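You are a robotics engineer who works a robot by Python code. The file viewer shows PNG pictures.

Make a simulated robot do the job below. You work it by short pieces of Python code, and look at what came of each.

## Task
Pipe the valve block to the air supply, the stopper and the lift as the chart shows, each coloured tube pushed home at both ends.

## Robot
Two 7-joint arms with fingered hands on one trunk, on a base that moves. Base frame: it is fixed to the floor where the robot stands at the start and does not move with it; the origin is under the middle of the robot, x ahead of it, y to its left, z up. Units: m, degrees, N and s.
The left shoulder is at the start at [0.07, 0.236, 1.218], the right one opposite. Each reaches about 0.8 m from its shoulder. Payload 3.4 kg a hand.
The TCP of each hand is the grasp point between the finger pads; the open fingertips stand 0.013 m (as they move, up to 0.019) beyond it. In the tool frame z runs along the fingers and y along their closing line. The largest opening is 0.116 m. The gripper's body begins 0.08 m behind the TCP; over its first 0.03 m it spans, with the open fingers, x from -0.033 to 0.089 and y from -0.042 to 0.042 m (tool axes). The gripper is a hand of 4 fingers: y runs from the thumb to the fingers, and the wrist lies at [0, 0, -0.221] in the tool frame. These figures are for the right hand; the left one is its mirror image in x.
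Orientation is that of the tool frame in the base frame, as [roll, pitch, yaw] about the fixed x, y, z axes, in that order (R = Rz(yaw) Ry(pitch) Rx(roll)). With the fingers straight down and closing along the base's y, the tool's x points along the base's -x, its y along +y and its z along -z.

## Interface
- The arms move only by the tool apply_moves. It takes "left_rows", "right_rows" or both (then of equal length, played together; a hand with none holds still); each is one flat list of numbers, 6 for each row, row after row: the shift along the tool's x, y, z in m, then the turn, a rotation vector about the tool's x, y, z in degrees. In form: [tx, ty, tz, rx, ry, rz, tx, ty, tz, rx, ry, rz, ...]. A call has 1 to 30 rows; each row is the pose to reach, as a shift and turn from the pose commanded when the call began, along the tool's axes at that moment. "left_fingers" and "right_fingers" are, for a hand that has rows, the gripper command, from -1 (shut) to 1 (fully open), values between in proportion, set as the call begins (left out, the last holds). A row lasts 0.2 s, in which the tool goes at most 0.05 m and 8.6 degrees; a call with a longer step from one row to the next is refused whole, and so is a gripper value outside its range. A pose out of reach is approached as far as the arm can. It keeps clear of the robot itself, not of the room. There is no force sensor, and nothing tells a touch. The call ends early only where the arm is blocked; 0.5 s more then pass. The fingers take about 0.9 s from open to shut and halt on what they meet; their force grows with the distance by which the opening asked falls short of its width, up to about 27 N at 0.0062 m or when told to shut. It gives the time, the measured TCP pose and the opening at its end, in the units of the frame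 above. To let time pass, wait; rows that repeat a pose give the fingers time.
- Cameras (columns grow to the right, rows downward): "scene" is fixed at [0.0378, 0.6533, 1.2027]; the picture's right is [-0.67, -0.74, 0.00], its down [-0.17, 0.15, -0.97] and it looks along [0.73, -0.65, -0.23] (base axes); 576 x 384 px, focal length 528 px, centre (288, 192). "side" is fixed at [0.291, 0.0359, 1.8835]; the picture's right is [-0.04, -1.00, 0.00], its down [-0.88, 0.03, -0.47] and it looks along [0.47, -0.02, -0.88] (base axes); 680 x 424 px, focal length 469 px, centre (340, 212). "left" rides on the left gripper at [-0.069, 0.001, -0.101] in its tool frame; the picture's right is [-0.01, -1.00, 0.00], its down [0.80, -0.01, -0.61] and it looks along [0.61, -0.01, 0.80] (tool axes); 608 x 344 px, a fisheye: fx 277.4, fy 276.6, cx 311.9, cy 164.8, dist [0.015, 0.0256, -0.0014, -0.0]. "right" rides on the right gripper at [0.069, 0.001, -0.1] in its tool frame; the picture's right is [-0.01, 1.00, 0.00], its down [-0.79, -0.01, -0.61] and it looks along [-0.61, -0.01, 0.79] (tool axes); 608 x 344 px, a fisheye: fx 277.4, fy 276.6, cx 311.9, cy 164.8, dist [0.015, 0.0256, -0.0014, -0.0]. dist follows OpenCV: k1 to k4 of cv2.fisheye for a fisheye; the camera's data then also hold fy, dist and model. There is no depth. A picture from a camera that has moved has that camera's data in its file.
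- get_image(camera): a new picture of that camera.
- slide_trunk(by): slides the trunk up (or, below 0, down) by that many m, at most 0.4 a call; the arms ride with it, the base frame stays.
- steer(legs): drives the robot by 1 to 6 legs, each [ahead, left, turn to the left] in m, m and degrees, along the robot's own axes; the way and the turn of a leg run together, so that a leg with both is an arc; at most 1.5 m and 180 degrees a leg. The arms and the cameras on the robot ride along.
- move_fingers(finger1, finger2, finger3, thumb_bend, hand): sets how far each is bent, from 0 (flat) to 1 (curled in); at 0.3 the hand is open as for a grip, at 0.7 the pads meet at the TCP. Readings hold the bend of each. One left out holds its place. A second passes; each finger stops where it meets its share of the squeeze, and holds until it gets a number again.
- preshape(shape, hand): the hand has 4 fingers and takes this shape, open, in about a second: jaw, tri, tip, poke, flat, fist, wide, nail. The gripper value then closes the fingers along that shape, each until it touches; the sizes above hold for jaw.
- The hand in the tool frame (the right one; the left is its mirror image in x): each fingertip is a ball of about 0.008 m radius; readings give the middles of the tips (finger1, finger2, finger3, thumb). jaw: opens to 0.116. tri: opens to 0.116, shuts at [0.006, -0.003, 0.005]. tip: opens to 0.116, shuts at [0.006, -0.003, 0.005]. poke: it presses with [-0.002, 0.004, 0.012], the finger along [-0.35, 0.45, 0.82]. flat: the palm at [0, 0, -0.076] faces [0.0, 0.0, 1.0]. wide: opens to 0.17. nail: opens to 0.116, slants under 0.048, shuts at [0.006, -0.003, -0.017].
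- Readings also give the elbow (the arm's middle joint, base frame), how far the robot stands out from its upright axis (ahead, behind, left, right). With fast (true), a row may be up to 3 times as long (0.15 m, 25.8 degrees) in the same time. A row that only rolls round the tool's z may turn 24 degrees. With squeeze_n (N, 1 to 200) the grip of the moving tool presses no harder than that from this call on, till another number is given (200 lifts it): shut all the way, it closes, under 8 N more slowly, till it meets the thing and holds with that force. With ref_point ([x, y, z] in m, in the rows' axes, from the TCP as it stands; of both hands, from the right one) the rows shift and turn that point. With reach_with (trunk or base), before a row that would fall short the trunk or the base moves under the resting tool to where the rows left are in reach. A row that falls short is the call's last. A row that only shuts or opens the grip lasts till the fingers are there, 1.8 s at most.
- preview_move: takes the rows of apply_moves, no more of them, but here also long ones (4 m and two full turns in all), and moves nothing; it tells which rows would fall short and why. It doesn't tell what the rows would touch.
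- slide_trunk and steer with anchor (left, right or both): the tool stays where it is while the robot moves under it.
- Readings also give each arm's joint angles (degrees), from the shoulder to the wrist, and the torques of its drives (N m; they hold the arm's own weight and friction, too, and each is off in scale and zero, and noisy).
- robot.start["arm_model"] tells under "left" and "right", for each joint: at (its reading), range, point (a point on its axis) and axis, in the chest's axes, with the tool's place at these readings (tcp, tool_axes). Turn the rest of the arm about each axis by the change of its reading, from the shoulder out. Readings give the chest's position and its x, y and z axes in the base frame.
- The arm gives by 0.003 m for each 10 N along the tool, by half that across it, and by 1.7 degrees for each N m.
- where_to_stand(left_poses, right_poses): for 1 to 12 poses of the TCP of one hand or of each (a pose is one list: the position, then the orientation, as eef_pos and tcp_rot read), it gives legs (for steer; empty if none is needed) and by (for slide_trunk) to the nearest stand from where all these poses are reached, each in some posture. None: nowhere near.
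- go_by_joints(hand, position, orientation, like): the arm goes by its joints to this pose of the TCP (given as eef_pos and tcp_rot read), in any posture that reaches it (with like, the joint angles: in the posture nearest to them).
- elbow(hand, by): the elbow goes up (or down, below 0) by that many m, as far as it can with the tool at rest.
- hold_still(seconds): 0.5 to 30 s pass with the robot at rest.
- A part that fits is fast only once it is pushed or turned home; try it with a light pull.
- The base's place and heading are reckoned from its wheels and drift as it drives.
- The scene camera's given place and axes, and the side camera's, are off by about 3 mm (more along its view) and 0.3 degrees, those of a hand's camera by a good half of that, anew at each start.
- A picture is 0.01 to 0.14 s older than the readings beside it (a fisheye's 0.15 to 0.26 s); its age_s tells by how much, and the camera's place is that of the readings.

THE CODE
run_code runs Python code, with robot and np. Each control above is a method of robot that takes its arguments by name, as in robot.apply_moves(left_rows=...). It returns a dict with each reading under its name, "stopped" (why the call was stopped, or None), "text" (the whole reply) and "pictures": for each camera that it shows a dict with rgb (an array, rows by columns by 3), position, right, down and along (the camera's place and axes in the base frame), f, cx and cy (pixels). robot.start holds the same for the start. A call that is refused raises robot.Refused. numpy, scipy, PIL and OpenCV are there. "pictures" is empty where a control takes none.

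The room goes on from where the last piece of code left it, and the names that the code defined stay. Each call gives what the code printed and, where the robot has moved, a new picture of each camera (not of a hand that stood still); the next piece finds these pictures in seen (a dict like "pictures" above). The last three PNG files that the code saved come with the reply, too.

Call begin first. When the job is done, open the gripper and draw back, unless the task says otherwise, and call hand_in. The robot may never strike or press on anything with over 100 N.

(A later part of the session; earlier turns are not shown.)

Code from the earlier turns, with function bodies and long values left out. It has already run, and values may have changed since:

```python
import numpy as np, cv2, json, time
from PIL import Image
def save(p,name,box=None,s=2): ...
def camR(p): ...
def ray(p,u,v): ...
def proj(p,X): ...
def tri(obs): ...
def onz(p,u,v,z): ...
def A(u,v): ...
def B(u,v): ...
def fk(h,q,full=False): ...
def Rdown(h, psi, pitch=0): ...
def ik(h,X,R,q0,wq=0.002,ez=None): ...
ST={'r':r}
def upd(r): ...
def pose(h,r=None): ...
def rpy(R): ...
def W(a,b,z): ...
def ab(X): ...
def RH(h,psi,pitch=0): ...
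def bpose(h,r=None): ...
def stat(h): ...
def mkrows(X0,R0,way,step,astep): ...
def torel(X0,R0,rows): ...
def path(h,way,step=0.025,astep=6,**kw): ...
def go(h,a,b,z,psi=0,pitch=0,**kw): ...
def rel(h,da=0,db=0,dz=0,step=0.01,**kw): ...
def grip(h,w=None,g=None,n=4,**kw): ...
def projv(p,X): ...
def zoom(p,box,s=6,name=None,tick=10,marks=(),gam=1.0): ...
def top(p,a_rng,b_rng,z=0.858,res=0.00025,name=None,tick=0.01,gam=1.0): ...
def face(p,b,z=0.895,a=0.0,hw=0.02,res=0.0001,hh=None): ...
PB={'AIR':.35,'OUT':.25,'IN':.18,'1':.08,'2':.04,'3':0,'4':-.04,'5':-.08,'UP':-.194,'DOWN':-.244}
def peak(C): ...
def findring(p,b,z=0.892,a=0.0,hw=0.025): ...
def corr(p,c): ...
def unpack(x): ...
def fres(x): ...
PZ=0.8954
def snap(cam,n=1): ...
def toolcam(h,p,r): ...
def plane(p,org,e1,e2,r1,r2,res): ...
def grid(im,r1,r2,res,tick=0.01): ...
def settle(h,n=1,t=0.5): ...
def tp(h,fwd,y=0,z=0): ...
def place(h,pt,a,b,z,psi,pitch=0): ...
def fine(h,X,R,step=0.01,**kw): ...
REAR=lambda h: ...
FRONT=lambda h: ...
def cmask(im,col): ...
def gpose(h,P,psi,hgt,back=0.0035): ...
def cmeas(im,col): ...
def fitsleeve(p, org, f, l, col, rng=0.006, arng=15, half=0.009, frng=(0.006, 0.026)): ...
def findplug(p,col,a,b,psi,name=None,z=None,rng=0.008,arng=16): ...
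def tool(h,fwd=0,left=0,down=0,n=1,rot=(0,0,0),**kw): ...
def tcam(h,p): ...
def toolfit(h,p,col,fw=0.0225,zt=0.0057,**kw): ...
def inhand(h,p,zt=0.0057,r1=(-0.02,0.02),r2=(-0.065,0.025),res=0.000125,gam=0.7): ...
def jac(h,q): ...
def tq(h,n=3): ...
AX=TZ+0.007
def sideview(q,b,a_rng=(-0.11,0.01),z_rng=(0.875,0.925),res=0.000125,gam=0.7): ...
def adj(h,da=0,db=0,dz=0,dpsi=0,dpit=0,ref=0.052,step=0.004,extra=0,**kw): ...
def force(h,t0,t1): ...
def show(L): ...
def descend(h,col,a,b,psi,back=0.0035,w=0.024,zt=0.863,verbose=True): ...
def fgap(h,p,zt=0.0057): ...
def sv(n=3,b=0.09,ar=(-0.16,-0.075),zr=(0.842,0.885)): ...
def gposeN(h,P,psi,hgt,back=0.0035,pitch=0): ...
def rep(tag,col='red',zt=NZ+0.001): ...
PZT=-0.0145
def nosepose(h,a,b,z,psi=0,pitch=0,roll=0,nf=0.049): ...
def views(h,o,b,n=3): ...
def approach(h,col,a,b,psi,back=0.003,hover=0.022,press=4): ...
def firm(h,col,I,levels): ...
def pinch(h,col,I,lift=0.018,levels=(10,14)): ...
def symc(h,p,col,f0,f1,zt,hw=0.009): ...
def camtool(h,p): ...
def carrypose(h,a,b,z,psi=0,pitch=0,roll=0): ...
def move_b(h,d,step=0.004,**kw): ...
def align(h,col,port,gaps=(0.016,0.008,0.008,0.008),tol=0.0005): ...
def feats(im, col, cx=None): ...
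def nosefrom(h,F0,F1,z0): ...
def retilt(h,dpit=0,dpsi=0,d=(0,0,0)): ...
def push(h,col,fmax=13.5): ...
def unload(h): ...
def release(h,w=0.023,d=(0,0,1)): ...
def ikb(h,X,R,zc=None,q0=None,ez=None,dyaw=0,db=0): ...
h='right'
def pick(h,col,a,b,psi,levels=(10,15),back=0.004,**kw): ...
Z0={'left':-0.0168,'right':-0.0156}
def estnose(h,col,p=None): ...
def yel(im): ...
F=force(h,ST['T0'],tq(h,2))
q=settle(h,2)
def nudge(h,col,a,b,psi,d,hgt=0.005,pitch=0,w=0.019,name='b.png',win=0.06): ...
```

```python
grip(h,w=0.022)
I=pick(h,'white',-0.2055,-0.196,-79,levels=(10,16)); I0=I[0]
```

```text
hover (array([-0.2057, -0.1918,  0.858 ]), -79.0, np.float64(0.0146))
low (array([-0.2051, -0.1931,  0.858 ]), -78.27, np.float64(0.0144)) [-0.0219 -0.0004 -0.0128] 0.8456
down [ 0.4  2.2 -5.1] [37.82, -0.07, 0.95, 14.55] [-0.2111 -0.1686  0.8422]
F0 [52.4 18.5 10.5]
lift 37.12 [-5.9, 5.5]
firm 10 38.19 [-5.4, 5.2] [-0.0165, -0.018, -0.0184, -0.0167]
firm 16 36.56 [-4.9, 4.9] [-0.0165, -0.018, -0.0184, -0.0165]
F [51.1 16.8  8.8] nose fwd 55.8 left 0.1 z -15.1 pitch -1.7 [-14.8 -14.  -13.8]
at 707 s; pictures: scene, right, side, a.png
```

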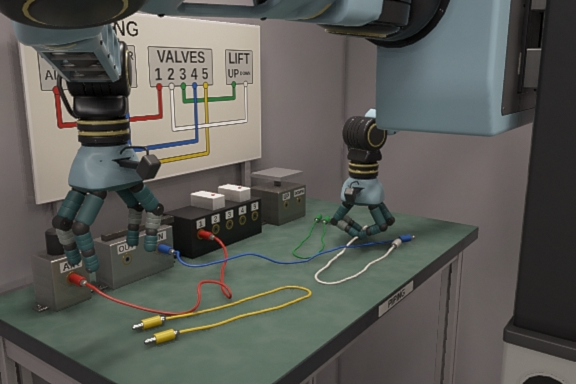

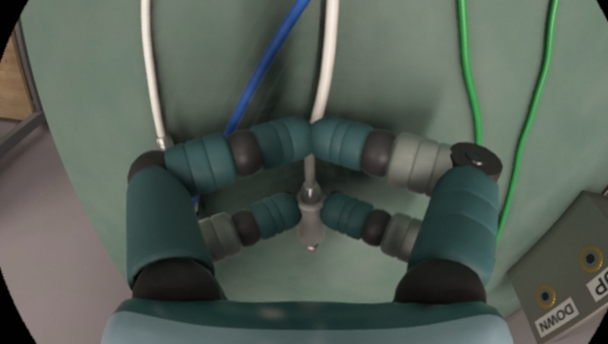

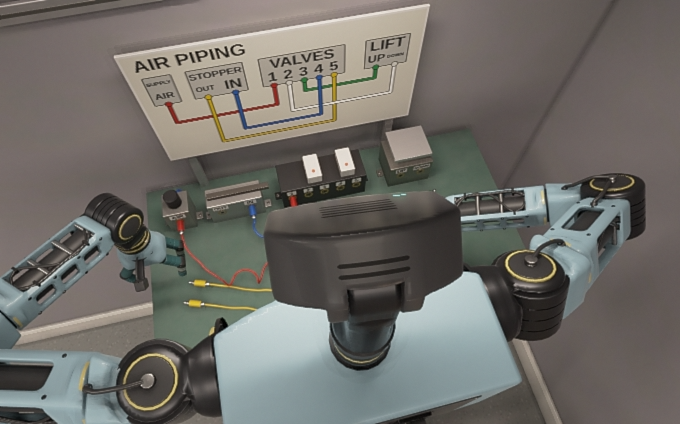

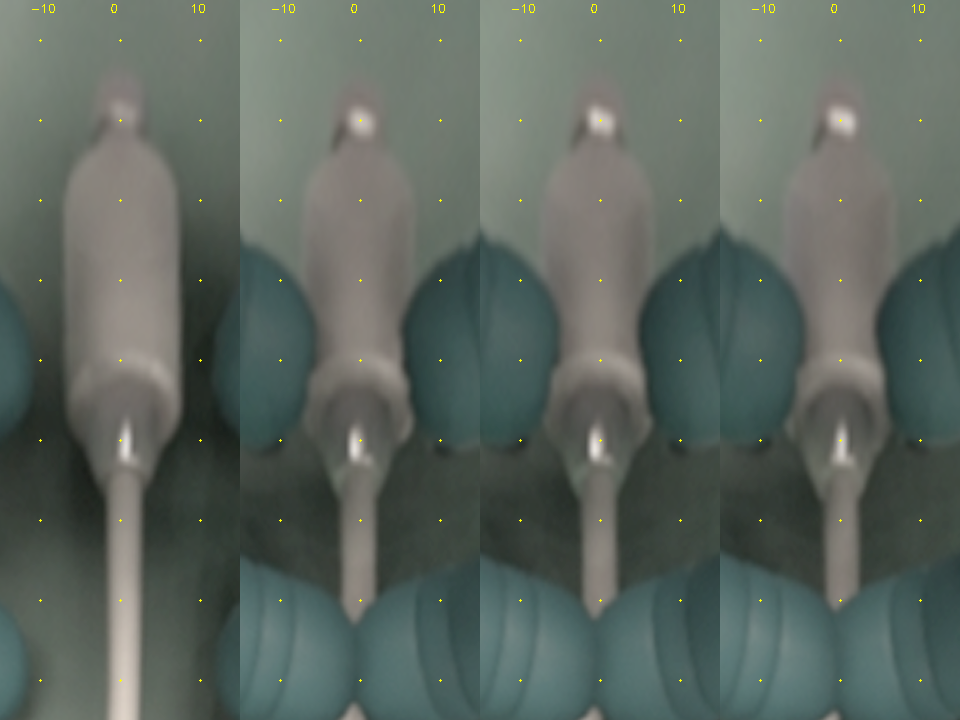

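```python
ST['F0']=np.array([46.8,17.5,6.3])*1e-3
def setnose(h,F1,yl=0):
    s=1 if h=='right' else -1; nf,nz,pit,x,z=nosefrom(h,ST['F0'],np.array(F1)*1e-3,Z0[h]); ST['nose']=tp(h,nf+0.0015,s*yl*1e-3,nz); ST['pit']=pit; print('nose',ST['nose'],'pitch',round(pit,1))
setnose(h,(45.9,17.5,6.3))
move_b(h,(0.005,0.0,0.03),step=0.01)
path(h,[carrypose(h,-0.15,-0.17,0.935,-60),carrypose(h,-0.09,-0.02,0.935,-15),carrypose(h,-0.055,0.04,0.915,0,-3,12),carrypose(h,-0.05,0.04,PZ,0,-3,12)],step=0.012,astep=4); stat(h)
path('left',[(W(-0.12,0.30,0.98),RH('left',-50,-15)),(W(-0.095,0.21,0.945),RH('left',-85,-40))],step=0.02); stat('left')
p=settle(h,2); q=settle('left',3); X,R=camtool(h,p); print(ab(X+R@ST['nose']),findring(p,PB['2'],PZ,0,0.019))
Image.fromarray(sideview(q,0.04,(-0.12,0.015),(0.877,0.913))).save('a.png'); Image.fromarray(np.hstack([I0,inhand(h,p,PZT)])).save('b.png')
```

```text
nose [-0.0508  0.     -0.0148] pitch 1.2
right [-0.1011  0.0445  0.879 ] -0.48 -2.8 11.99 w 0.0 q [68.9, 26.3, -99.5, 98.0, 67.8, -62.3, -13.5] el [-0.208 -0.277  1.187]
left [-0.0962  0.2093  0.9456] -85.18 -40.0 -0.0 w 0.0707 q [77.2, 66.6, -106.2, 109.0, 114.3, -39.3, -154.0] el [-0.319  0.529  1.25 ]
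[-0.0496  0.0407  0.8961] (np.float64(0.040608183649927375), np.float64(0.8957540436297655), np.float32(0.8982031), array([311.1881, 287.0477]))
at 725 s; pictures: scene, right, left, side, a.png, b.png
```

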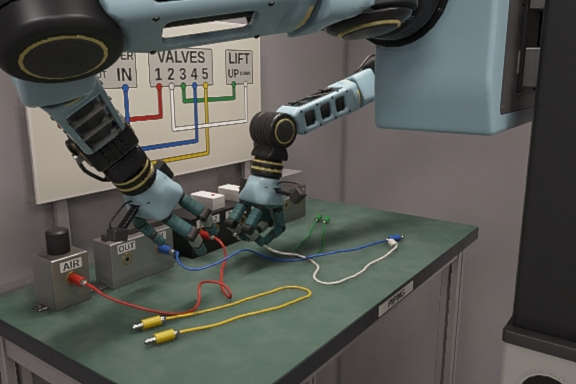

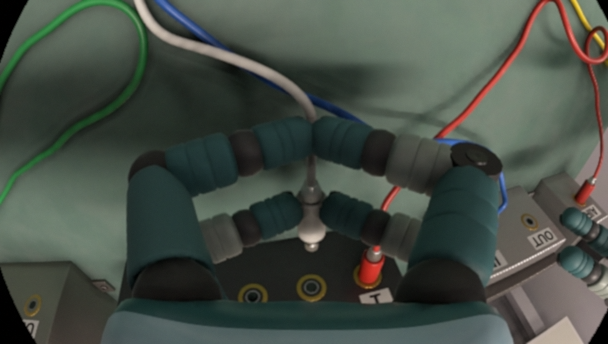

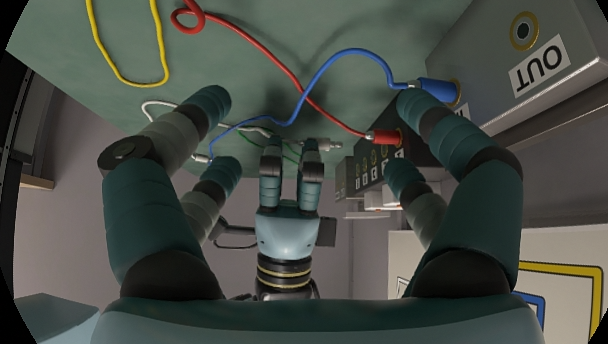

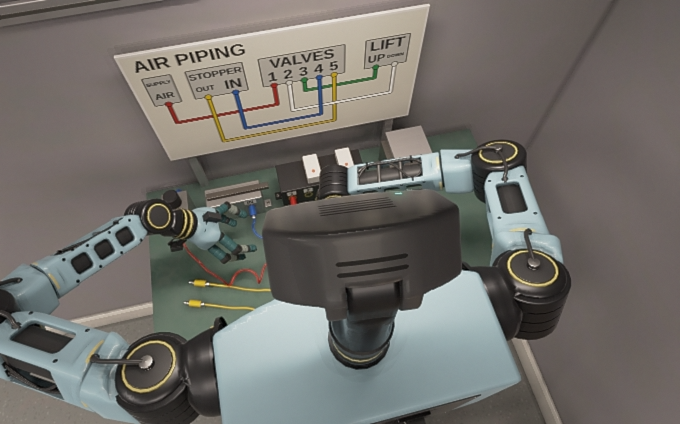

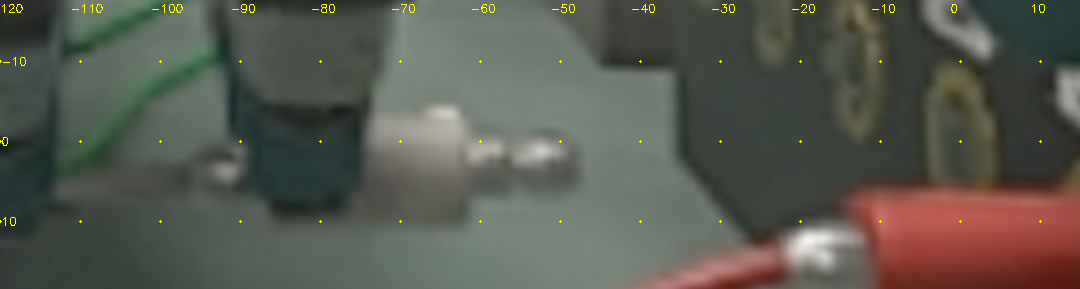

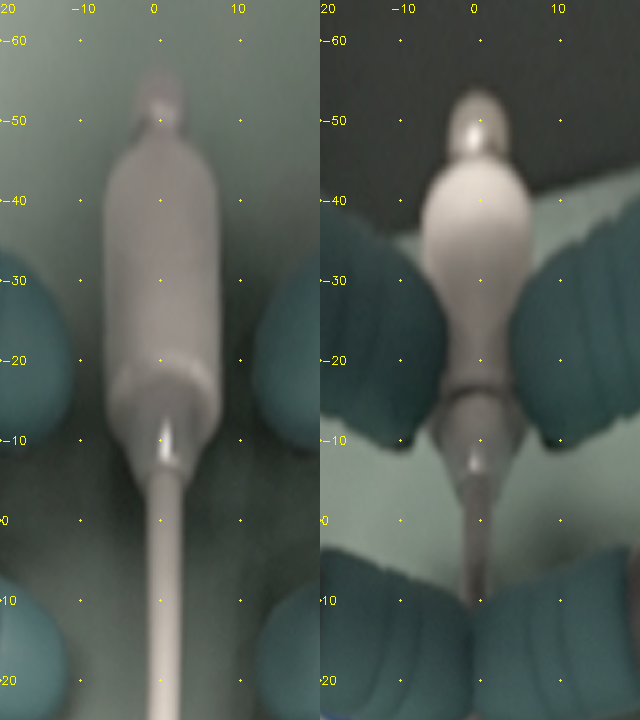

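```python
def push(h,col,fmax=13.0):
    T0=tq(h); ST['T0']=T0; g=ST['gap']; tot=-g; L=[]; last=0; home=0
    for i in range(12):
        d=g+0.002 if i==0 else (0.002 if home else 0.003)
        move_b(h,(d,0,0),step=0.003); tot+=d; F=force(h,T0,tq(h,2)); p=settle(h,2); X,R=camtool(h,p); nb=ab(X+R@ST['nose'])
        im=inhand(h,p,PZT); L.append(im); print('cmd %.1f depth %.1f'%(tot*1e3,nb[0]*1e3),F)
        ST['F']=F
        if F[0]>fmax or np.hypot(F[1],F[2])>5: break
        if F[0]>4.5 and nb[0]<0.004: print('early resistance'); break
        if nb[0]>0.0125: home+=1
        if home>=2 and F[0]>9.5 or nb[0]>0.0175: break
    Image.fromarray(np.hstack([x[:560,40:280] for x in ([L[0],L[1]]+L[2:][-3:] if len(L)>2 else L)])).save('a.png')
ST['nose']=tp(h,0.0526,0,-0.0126)
retilt(h,1.6,0.5,(0.028,0,0.002))
ok=align(h,'white','2',gaps=(0.014,0.010,0.010,0.010))
Image.fromarray(sideview(snap('left',3),0.04,(-0.07,0.015),(0.88,0.91))).save('b.png'); Image.fromarray(inhand(h,ST['p'],ST['nose'][2],r2=(-0.08,0.005))).save('a.png')
```

```text
nose [-0.0199  0.039   0.8965] yl 0.3 w 7.0 ring 0.0395 0.8954 q0.88 err [ 0.5 -1.1]
nose [-0.0142  0.0403  0.8949] yl 0.2 w 7.0 ring 0.0402 0.8948 q0.85 err [-0.1 -0.2]
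nose [-0.0086  0.0388  0.8946] yl 0.3 w 6.9 ring 0.0389 0.8954 q0.82 err [0.1 0.8]
nose [-0.01    0.0401  0.8954] yl 0.2 w 7.0 ring 0.0400 0.8958 q0.82 err [-0.1  0.3]
at 731 s; pictures: scene, right, side, b.png, a.png
```

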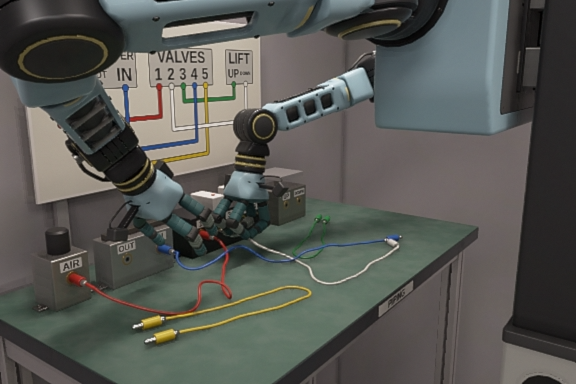

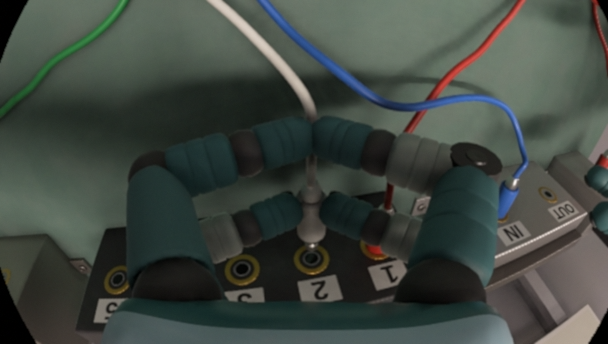

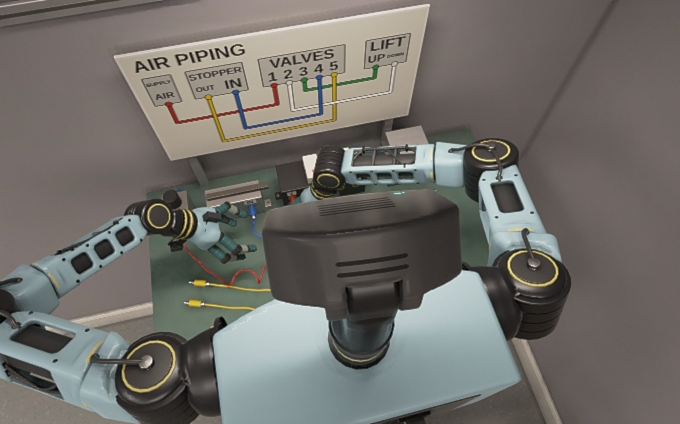

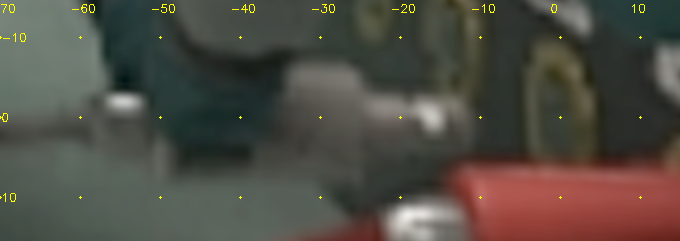

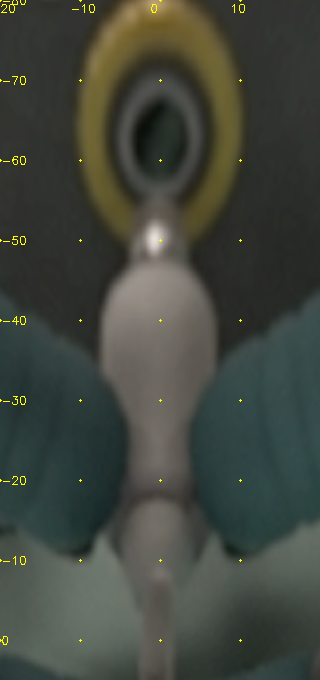

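```python
push(h,'white'); Image.fromarray(sideview(snap('left',3),0.04,(-0.07,0.015),(0.88,0.91))).save('b.png')
```

```text
cmd 2.0 depth 1.3 [0.2 0.1 0. ]
cmd 5.0 depth 4.6 [ 1.8 -0.3  0.3]
cmd 8.0 depth 5.8 [ 3.9  0.2 -0.2]
cmd 11.0 depth 8.9 [4.  0.1 0.4]
cmd 14.0 depth 11.3 [ 7.4  0.6 -0.4]
cmd 17.0 depth 12.8 [ 9.7 -0.1  0.5]
cmd 19.0 depth 13.2 [ 7.1 -0.6  0.6]
cmd 21.0 depth 13.7 [ 9.9 -0.6  1.5]
at 751 s; pictures: scene, right, side, a.png, b.png
```

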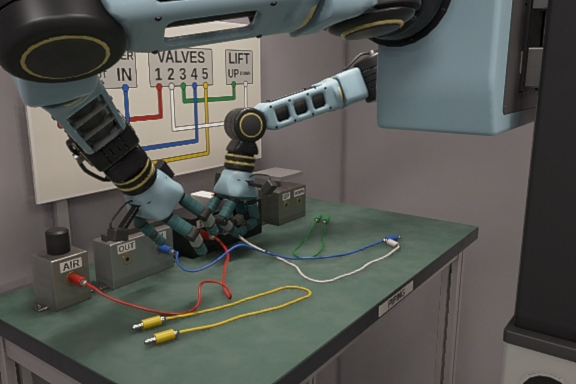

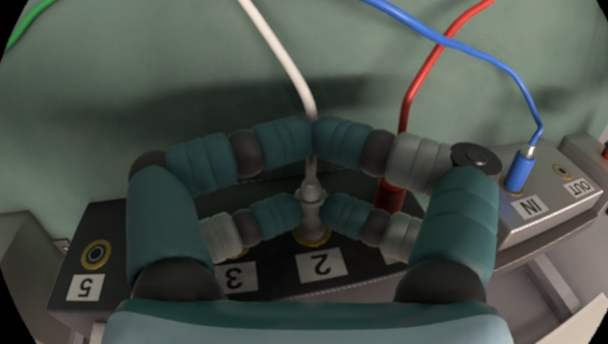

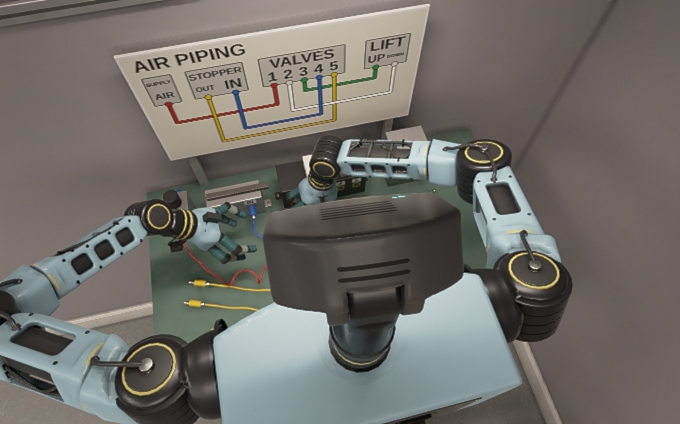

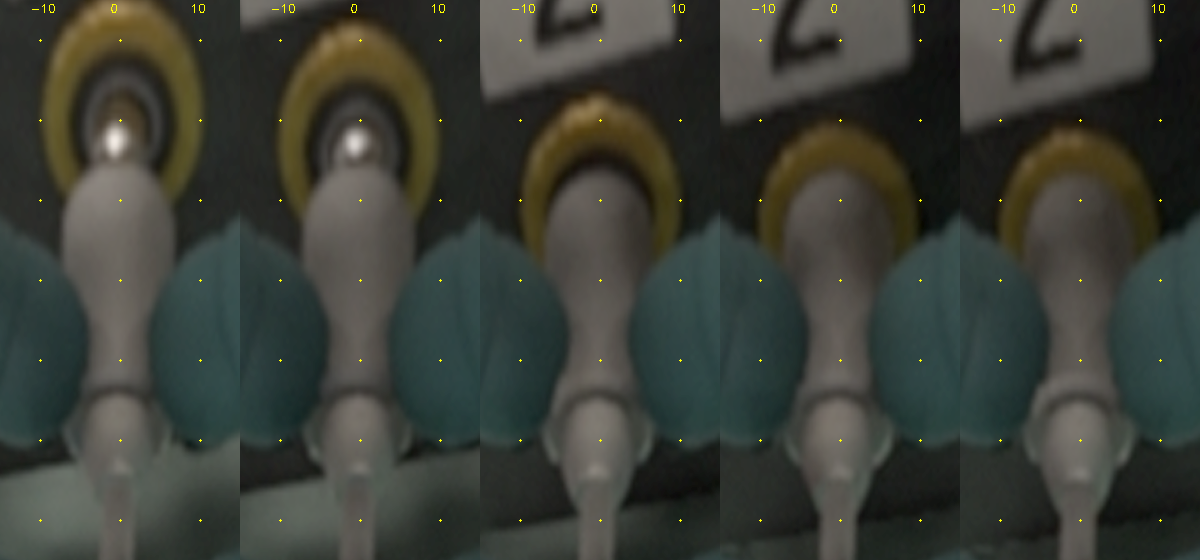

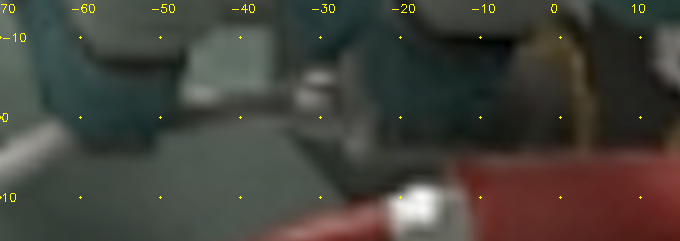

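```python
move_b(h,(0.0015,0,0)); ST['F']=force(h,ST['T0'],tq(h,2)); print(ST['F'])
release(h,0.021,(0,-0.15,0.99))
Image.fromarray(sideview(snap('left',3),0.04,(-0.07,0.015),(0.875,0.91))).save('a.png')
path('left',[(W(-0.12,0.30,0.98),RH('left',-50,-15)),(W(-0.15,0.36,0.99),RH('left',0,0))],step=0.02)
path(h,[(W(-0.10,-0.05,0.97),RH(h,0)),(W(-0.10,-0.23,0.93),RH(h,0))]); grip(h,w=0.1); p=settle(h,3); stat(h)
top(p,(-0.13,0.0),(-0.32,-0.16),AX,0.0002,'b.png',0.01)
```

```text
[ 7.6 -0.7 -1.7]
unloaded [-1.2  0.6 -2.9]
right [-0.0999 -0.2293  0.9294] 0.12 -0.1 -0.1 w 0.1003 q [75.6, 66.5, -98.2, 111.6, 76.1, -72.4, -42.4] el [-0.317 -0.425  1.249]
at 768 s; pictures: scene, right, left, side, a.png, b.png
```

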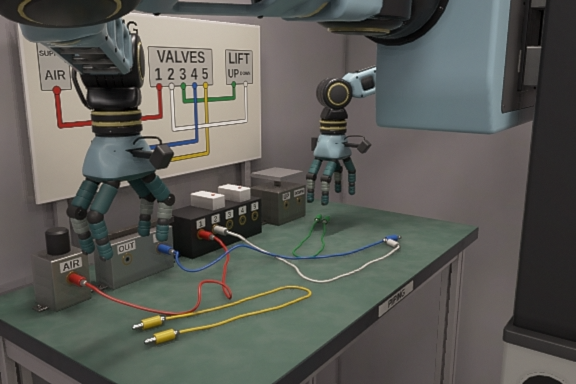

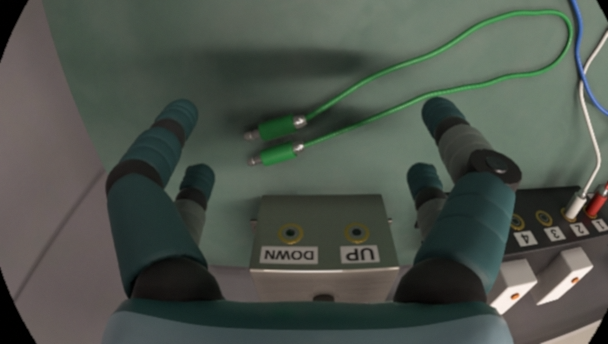

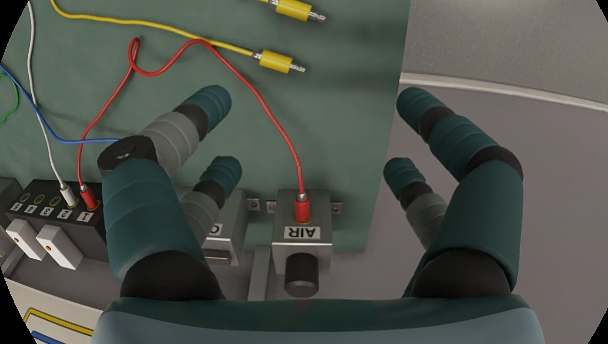

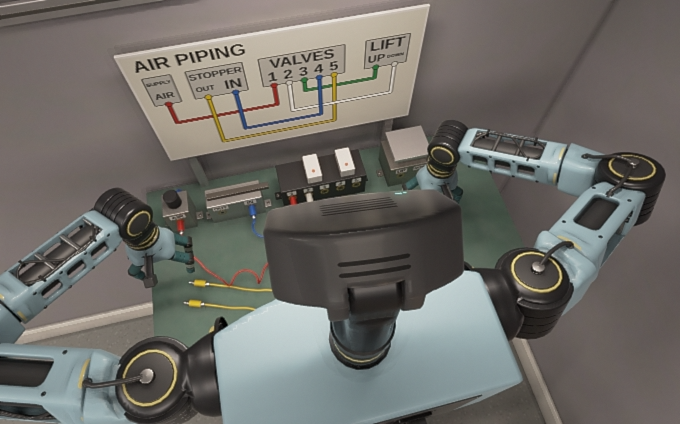

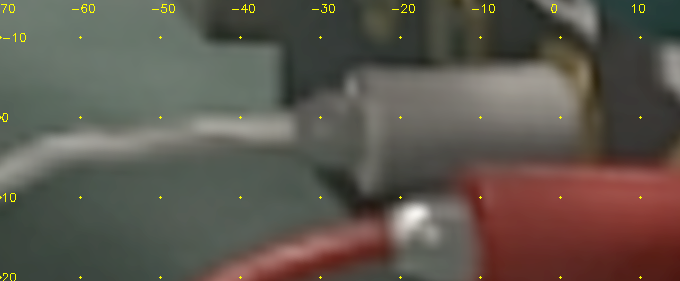

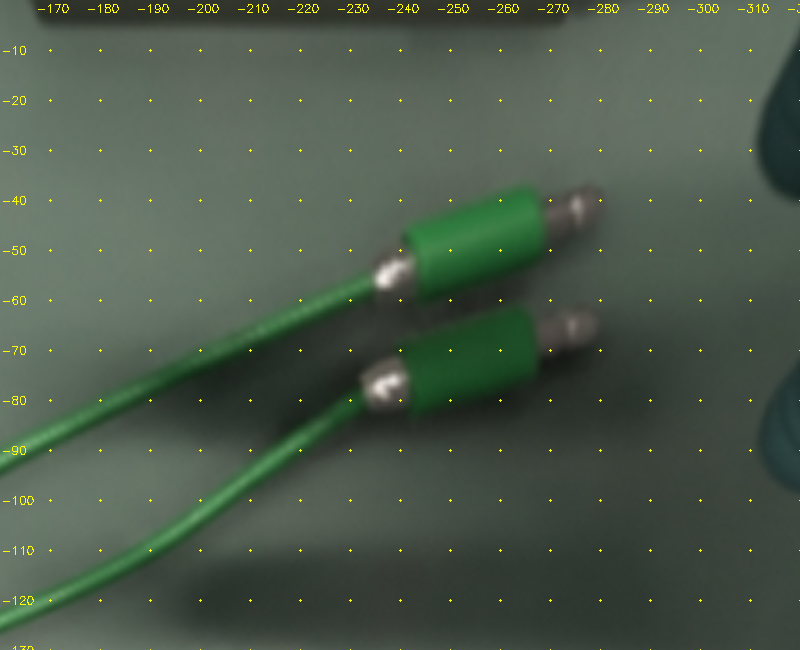

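```python
upd(robot.preshape(shape='jaw',hand=h)); grip(h,w=0.010)
P=(-0.0875,-0.2205); psi=-57
path(h,[gpose(h,P,psi,0.06,0),gpose(h,P,psi,0.02,0)],step=0.015); p=settle(h,2)
fine(h,*gpose(h,P,psi,0.005,0),step=0.006); p=settle(h,2); print(ab(ST['est',h][0]))
Image.fromarray(inhand(h,p,0.012,r1=(-0.035,0.035),r2=(-0.08,0.035),res=0.0002)).save('a.png')
```

```text
[-0.098  -0.2041  0.8676]
at 777 s; pictures: scene, right, side, a.png
```

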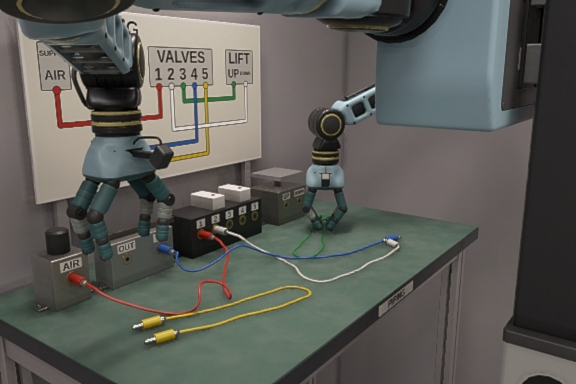

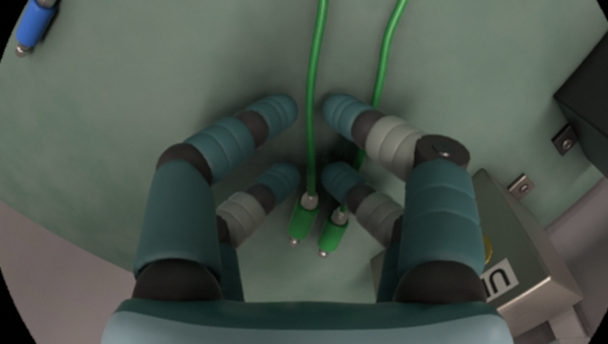

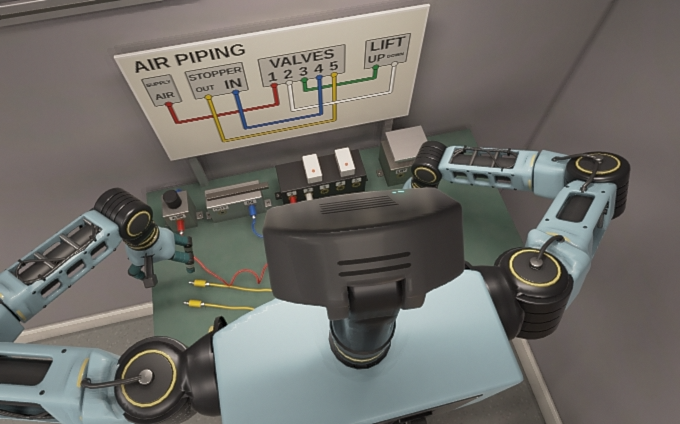

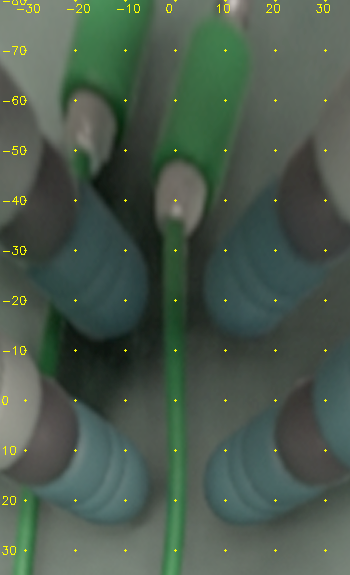

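```python
T0=tq(h,2); tool(h,fwd=0.003,down=0.004,n=2)
for i in range(5):
    F=force(h,T0,tq(h,2))
    if F[2]<-2: break
    tool(h,down=0.001)
print(F); grip(h,g=-1,n=4,squeeze_n=6); move_b(h,(0,0,0.012)); p=settle(h,2); i0=inhand(h,p,0.01,r1=(-0.035,0.035),r2=(-0.08,0.035),res=0.0002)
path(h,[gpose(h,(-0.12,-0.225),-65,0.025,0),gpose(h,(-0.18,-0.228),-85,0.025,0),gpose(h,(-0.18,-0.222),-85,0.003,0)],step=0.008,astep=4)
p=settle(h,2); i1=inhand(h,p,0.01,r1=(-0.035,0.035),r2=(-0.08,0.035),res=0.0002)
grip(h,w=0.016); move_b(h,(0,0,0.05),step=0.012); go(h,-0.12,-0.24,0.95,0); grip(h,w=0.1); p=settle(h,2)
Image.fromarray(np.hstack([i0,i1])).save('a.png'); top(p,(-0.21,0.0),(-0.33,-0.1),AX,0.0003,'b.png',0.02)
```

```text
[-0.8 -0.8 -3.4]
at 799 s; pictures: scene, right, side, a.png, b.png
```

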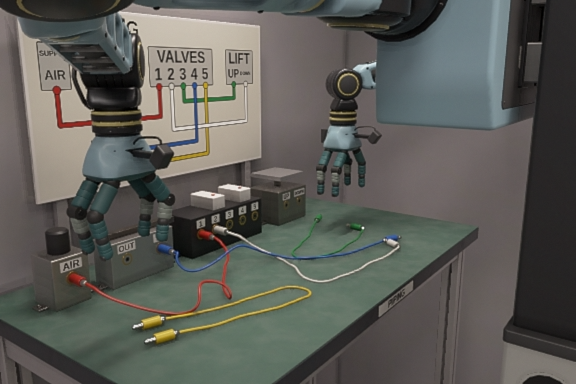

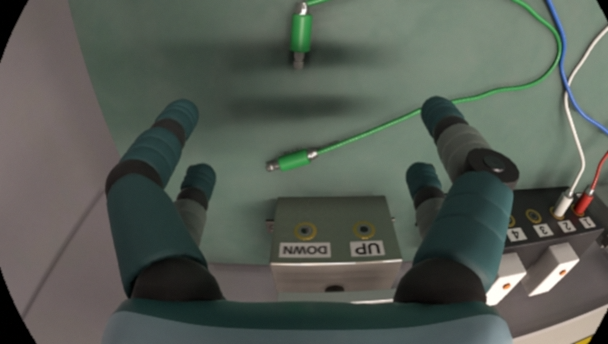

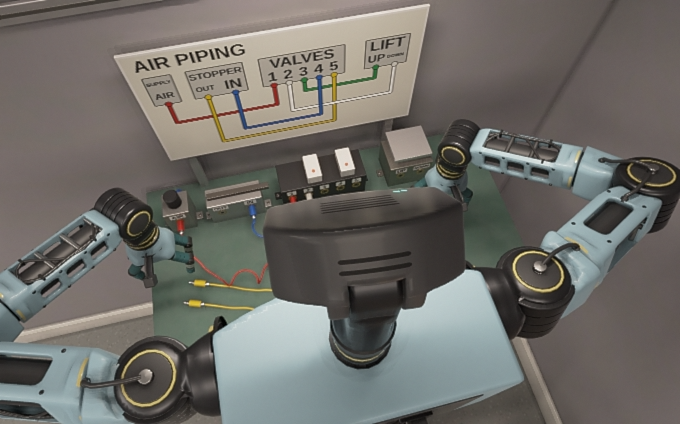

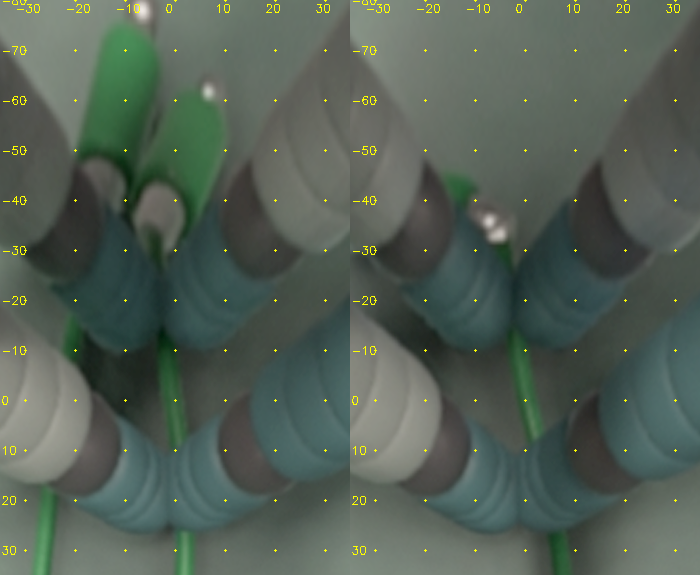

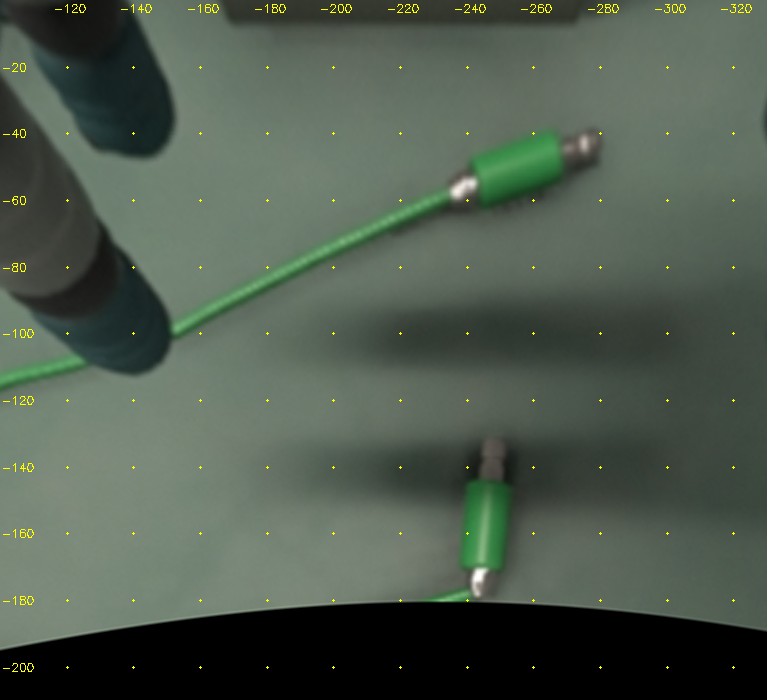

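```python
grip(h,w=0.010)
P=(-0.0632,-0.2215); psi=-65
path(h,[gpose(h,(-0.075,-0.2215),psi,0.07,0),gpose(h,P,psi,0.02,0)],step=0.015); p=settle(h,2)
fine(h,*gpose(h,P,psi,0.005,0),step=0.006); p=settle(h,2); print(ab(ST['est',h][0])); i0=inhand(h,p,0.012,r1=(-0.035,0.035),r2=(-0.08,0.035),res=0.0002)
T0=tq(h,2); tool(h,fwd=0.0,down=0.004,n=2)
for i in range(5):
    F=force(h,T0,tq(h,2))
    if F[2]<-2: break
    tool(h,down=0.001)
print(F); grip(h,g=-1,n=4,squeeze_n=6); move_b(h,(0,0,0.005))
path(h,[gpose(h,(-0.095,-0.205),-60,0.003,0),gpose(h,(-0.108,-0.180),-58,0.003,0)],step=0.006,astep=4)
grip(h,w=0.016); move_b(h,(0,0,0.05),step=0.012); go(h,-0.14,-0.21,0.95,0); grip(h,w=0.1); p=settle(h,2)
Image.fromarray(i0).save('a.png'); top(p,(-0.21,0.0),(-0.30,-0.07),AX,0.0003,'b.png',0.02)
```

```text
[-0.0688 -0.2047  0.8712]
[ 0.3 -0.5 -3.2]
at 828 s; pictures: scene, right, side, a.png, b.png
```

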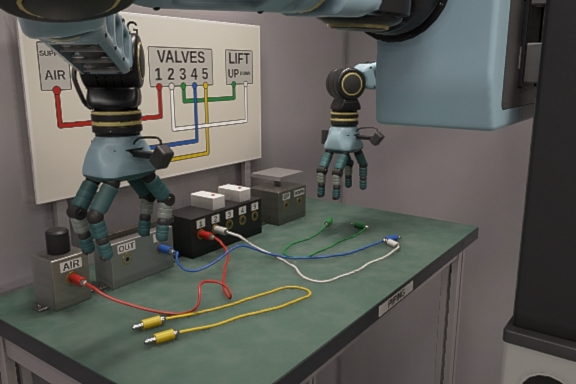

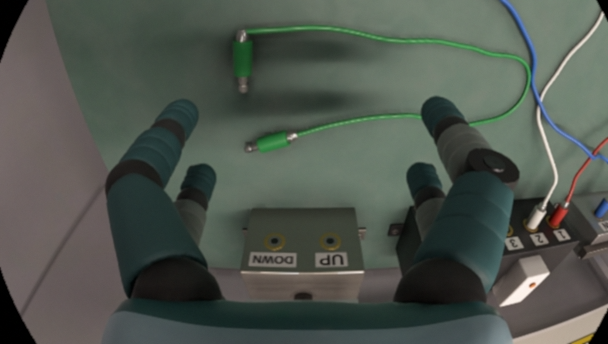

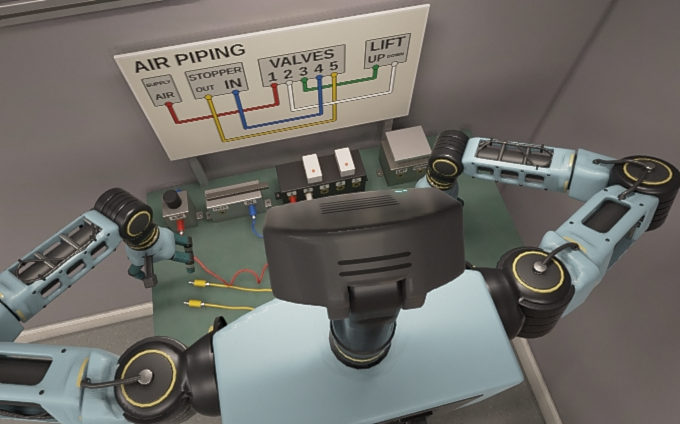

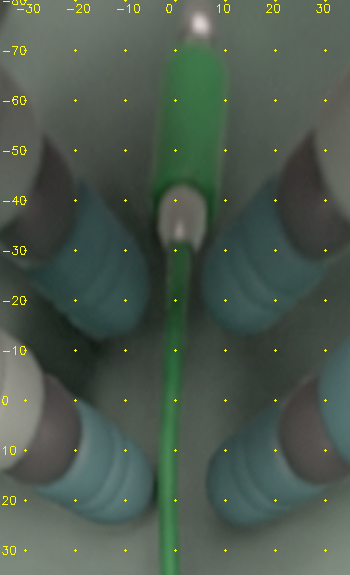

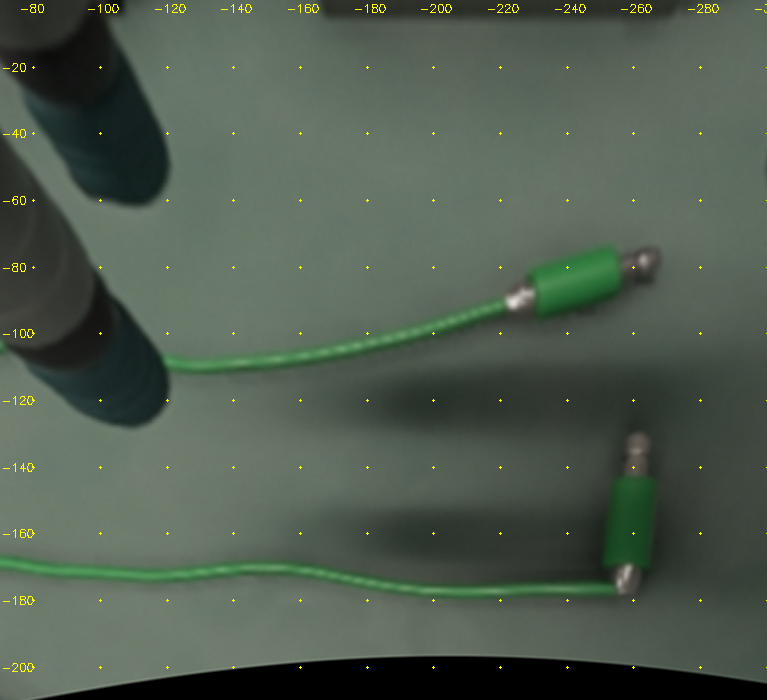

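```python
upd(robot.preshape(shape='nail',hand=h)); grip(h,w=0.021); p=settle(h,2)
r1=(-0.1,0.1); r2=(-0.075,0.0)
Image.fromarray(grid((255*(plane(tcam(h,p),[0.019,0,0],[0,1,0],[0,0,1],r1,r2,0.0002)/255.)**.7).astype(np.uint8),r1,r2,0.0002)).save('a.png')
```

```text
at 832 s; pictures: scene, right, side, a.png
```

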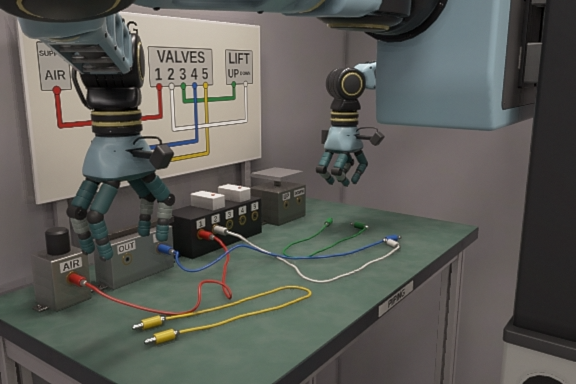

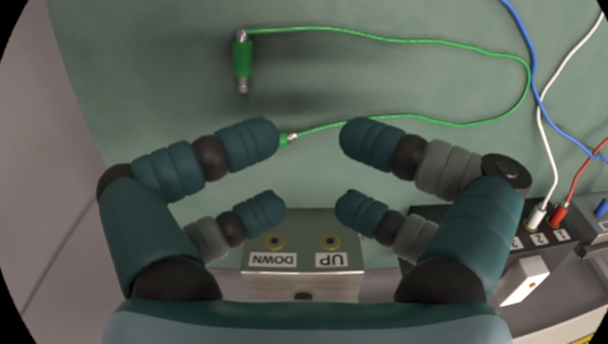

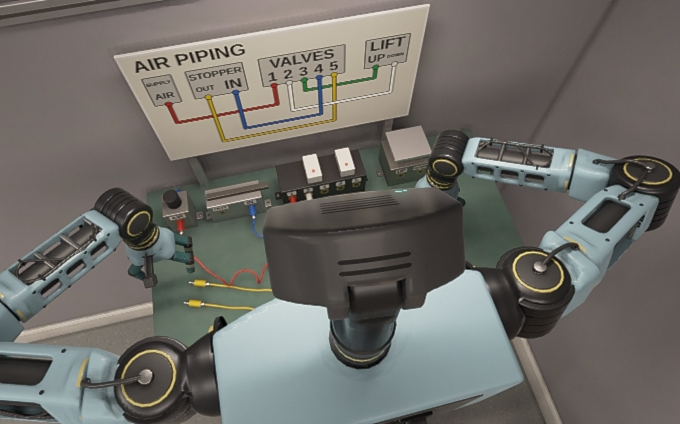

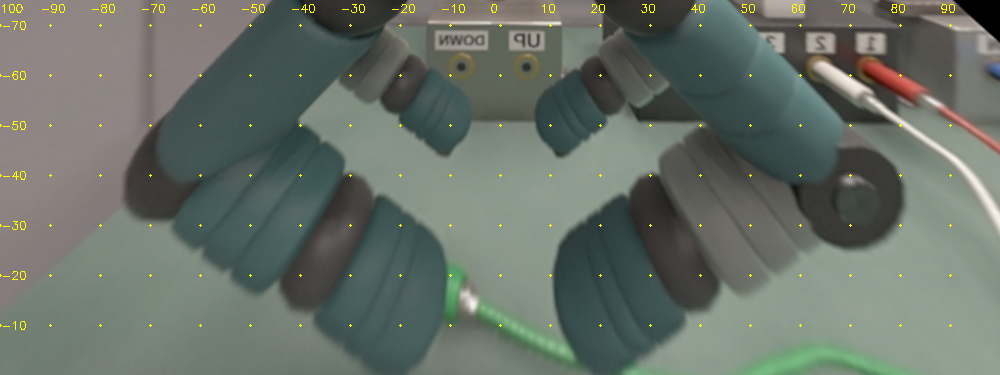

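```python
path(h,[gposeN(h,(-0.10,-0.24),-72,0.075)],step=0.015)
I=pick(h,'green',-0.0845,-0.2425,-72,levels=(10,16),back=0.003); I0=I[0]
```

```text
hover (array([-0.0868, -0.2397,  0.858 ]), -73.91, np.float64(0.0125))
low (array([-0.0865, -0.2398,  0.858 ]), -72.9, np.float64(0.0124)) [-0.0211  0.0018 -0.0116] 0.8465
down [ 2.2  2.1 -5.9] [36.07, -0.62, 1.06, 12.7] [-0.0918 -0.2183  0.8414]
F0 [45.5 16.2  4.9]
lift 36.07 [-5.9, 1.1]
firm 10 36.07 [-7.1, 7.9] [-0.0166, -0.0183, -0.0181, -0.0172]
firm 16 36.07 [-6.6, 7.6] [-0.0176, -0.018, -0.0181, -0.0173]
F [45.5 16.9  5.5] nose fwd 49.6 left -0.3 z -15.4 pitch 1.2 [-15.6 -16.2 -16.3]
at 850 s; pictures: scene, right, side, a.png
```

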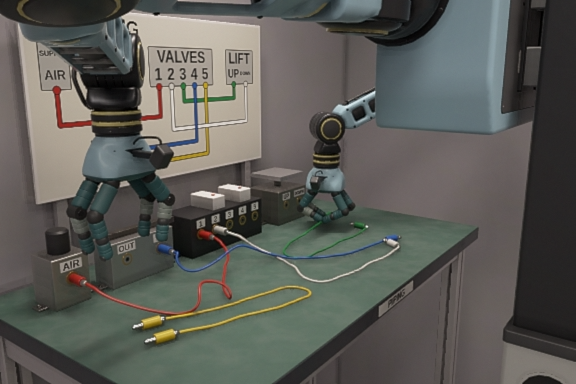

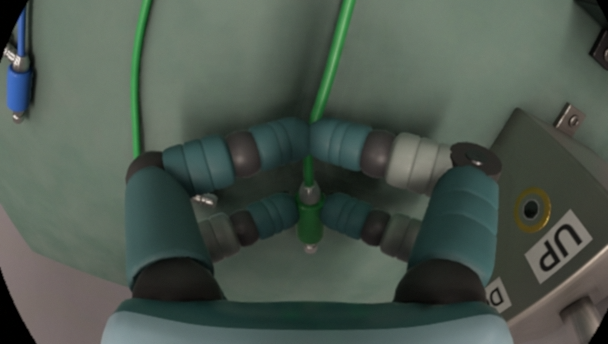

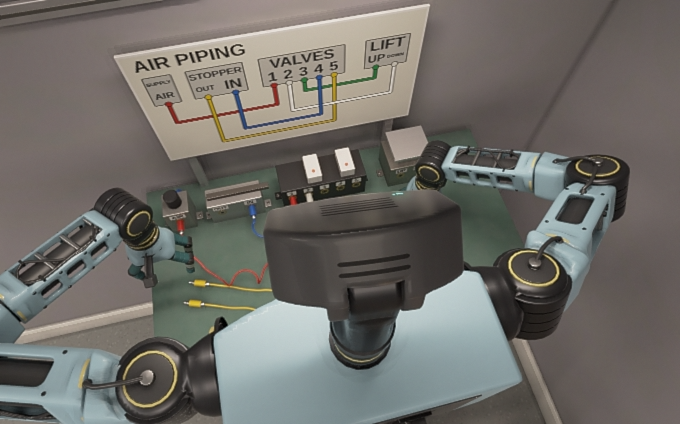

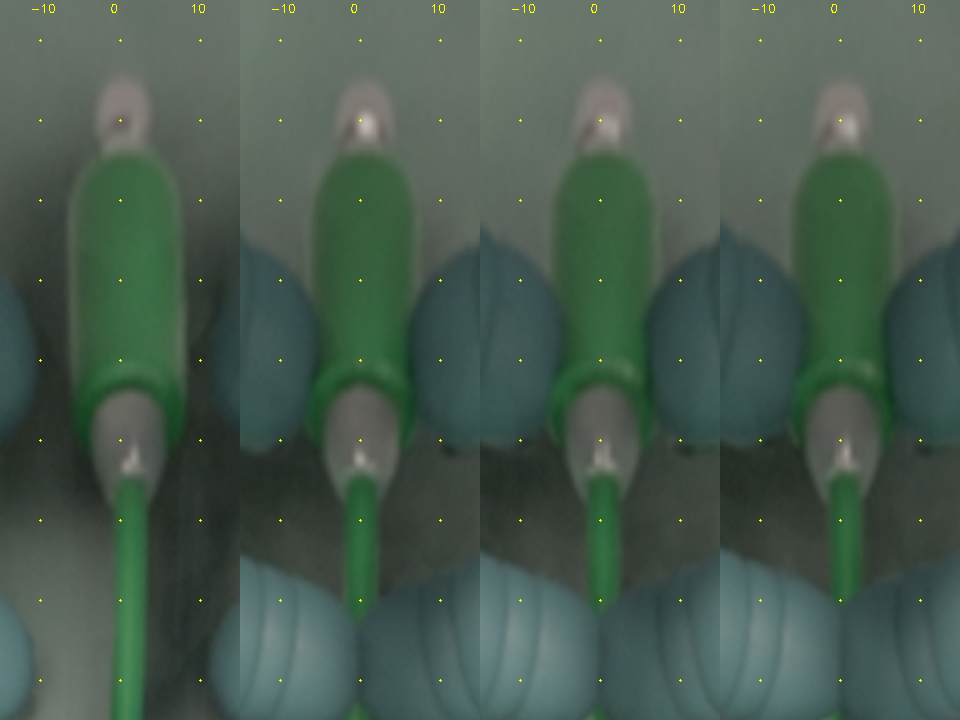

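```python
def sidecheck(h,o,col,port,est=True):
    p=estnose(h,col) if est else settle(h,2)
    q=settle(o,3); X,R=camtool(h,p); nb=ab(X+R@ST['nose']); f=findring(p,PB[port],PZ,0,0.019); print('nose',nb,'ring',f[:3] if f else None)
    im=sideview(q,nb[1]-(f[0]-PB[port] if f and f[2]>.6 else 0),(-0.115,0.015),(0.877,0.913))
    cv2.drawMarker(im,(int((nb[0]+0.115)/0.000125),int((0.913-nb[2])/0.000125)),(255,0,255),0,14)
    Image.fromarray(im).save('a.png'); Image.fromarray(np.hstack([I0,inhand(h,p,PZT)])).save('b.png'); return q
move_b(h,(-0.01,0.0,0.03),step=0.01)
path(h,[carrypose(h,-0.10,-0.18,0.94,-50),carrypose(h,-0.075,-0.05,0.935,-10),carrypose(h,-0.055,0.0,0.915,0,-2,12),carrypose(h,-0.05,0.0,PZ,0,-2,12)],step=0.012,astep=4); stat(h)
path('left',[(W(-0.12,0.30,0.98),RH('left',-50,-15)),(W(-0.095,0.19,0.95),RH('left',-85,-40))],step=0.02)
q=sidecheck(h,'left','green','3')
```

```text
right [-0.0978  0.007   0.8817] -0.48 -1.9 11.99 w 0.0001 q [70.0, 32.5, -101.2, 100.1, 70.4, -60.1, -17.8] el [-0.218 -0.306  1.2  ]
F [44.  16.8  5.1] nose fwd 49.6 left -0.3 z -14.2 pitch 2.6 [-14.6 -16.1 -15.9]
nose [-0.0481  0.0021  0.8971] ring (np.float64(0.000802332445420325), np.float64(0.8956393368542195), np.float32(0.89432853))
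at 867 s; pictures: scene, right, left, side, a.png, b.png
```

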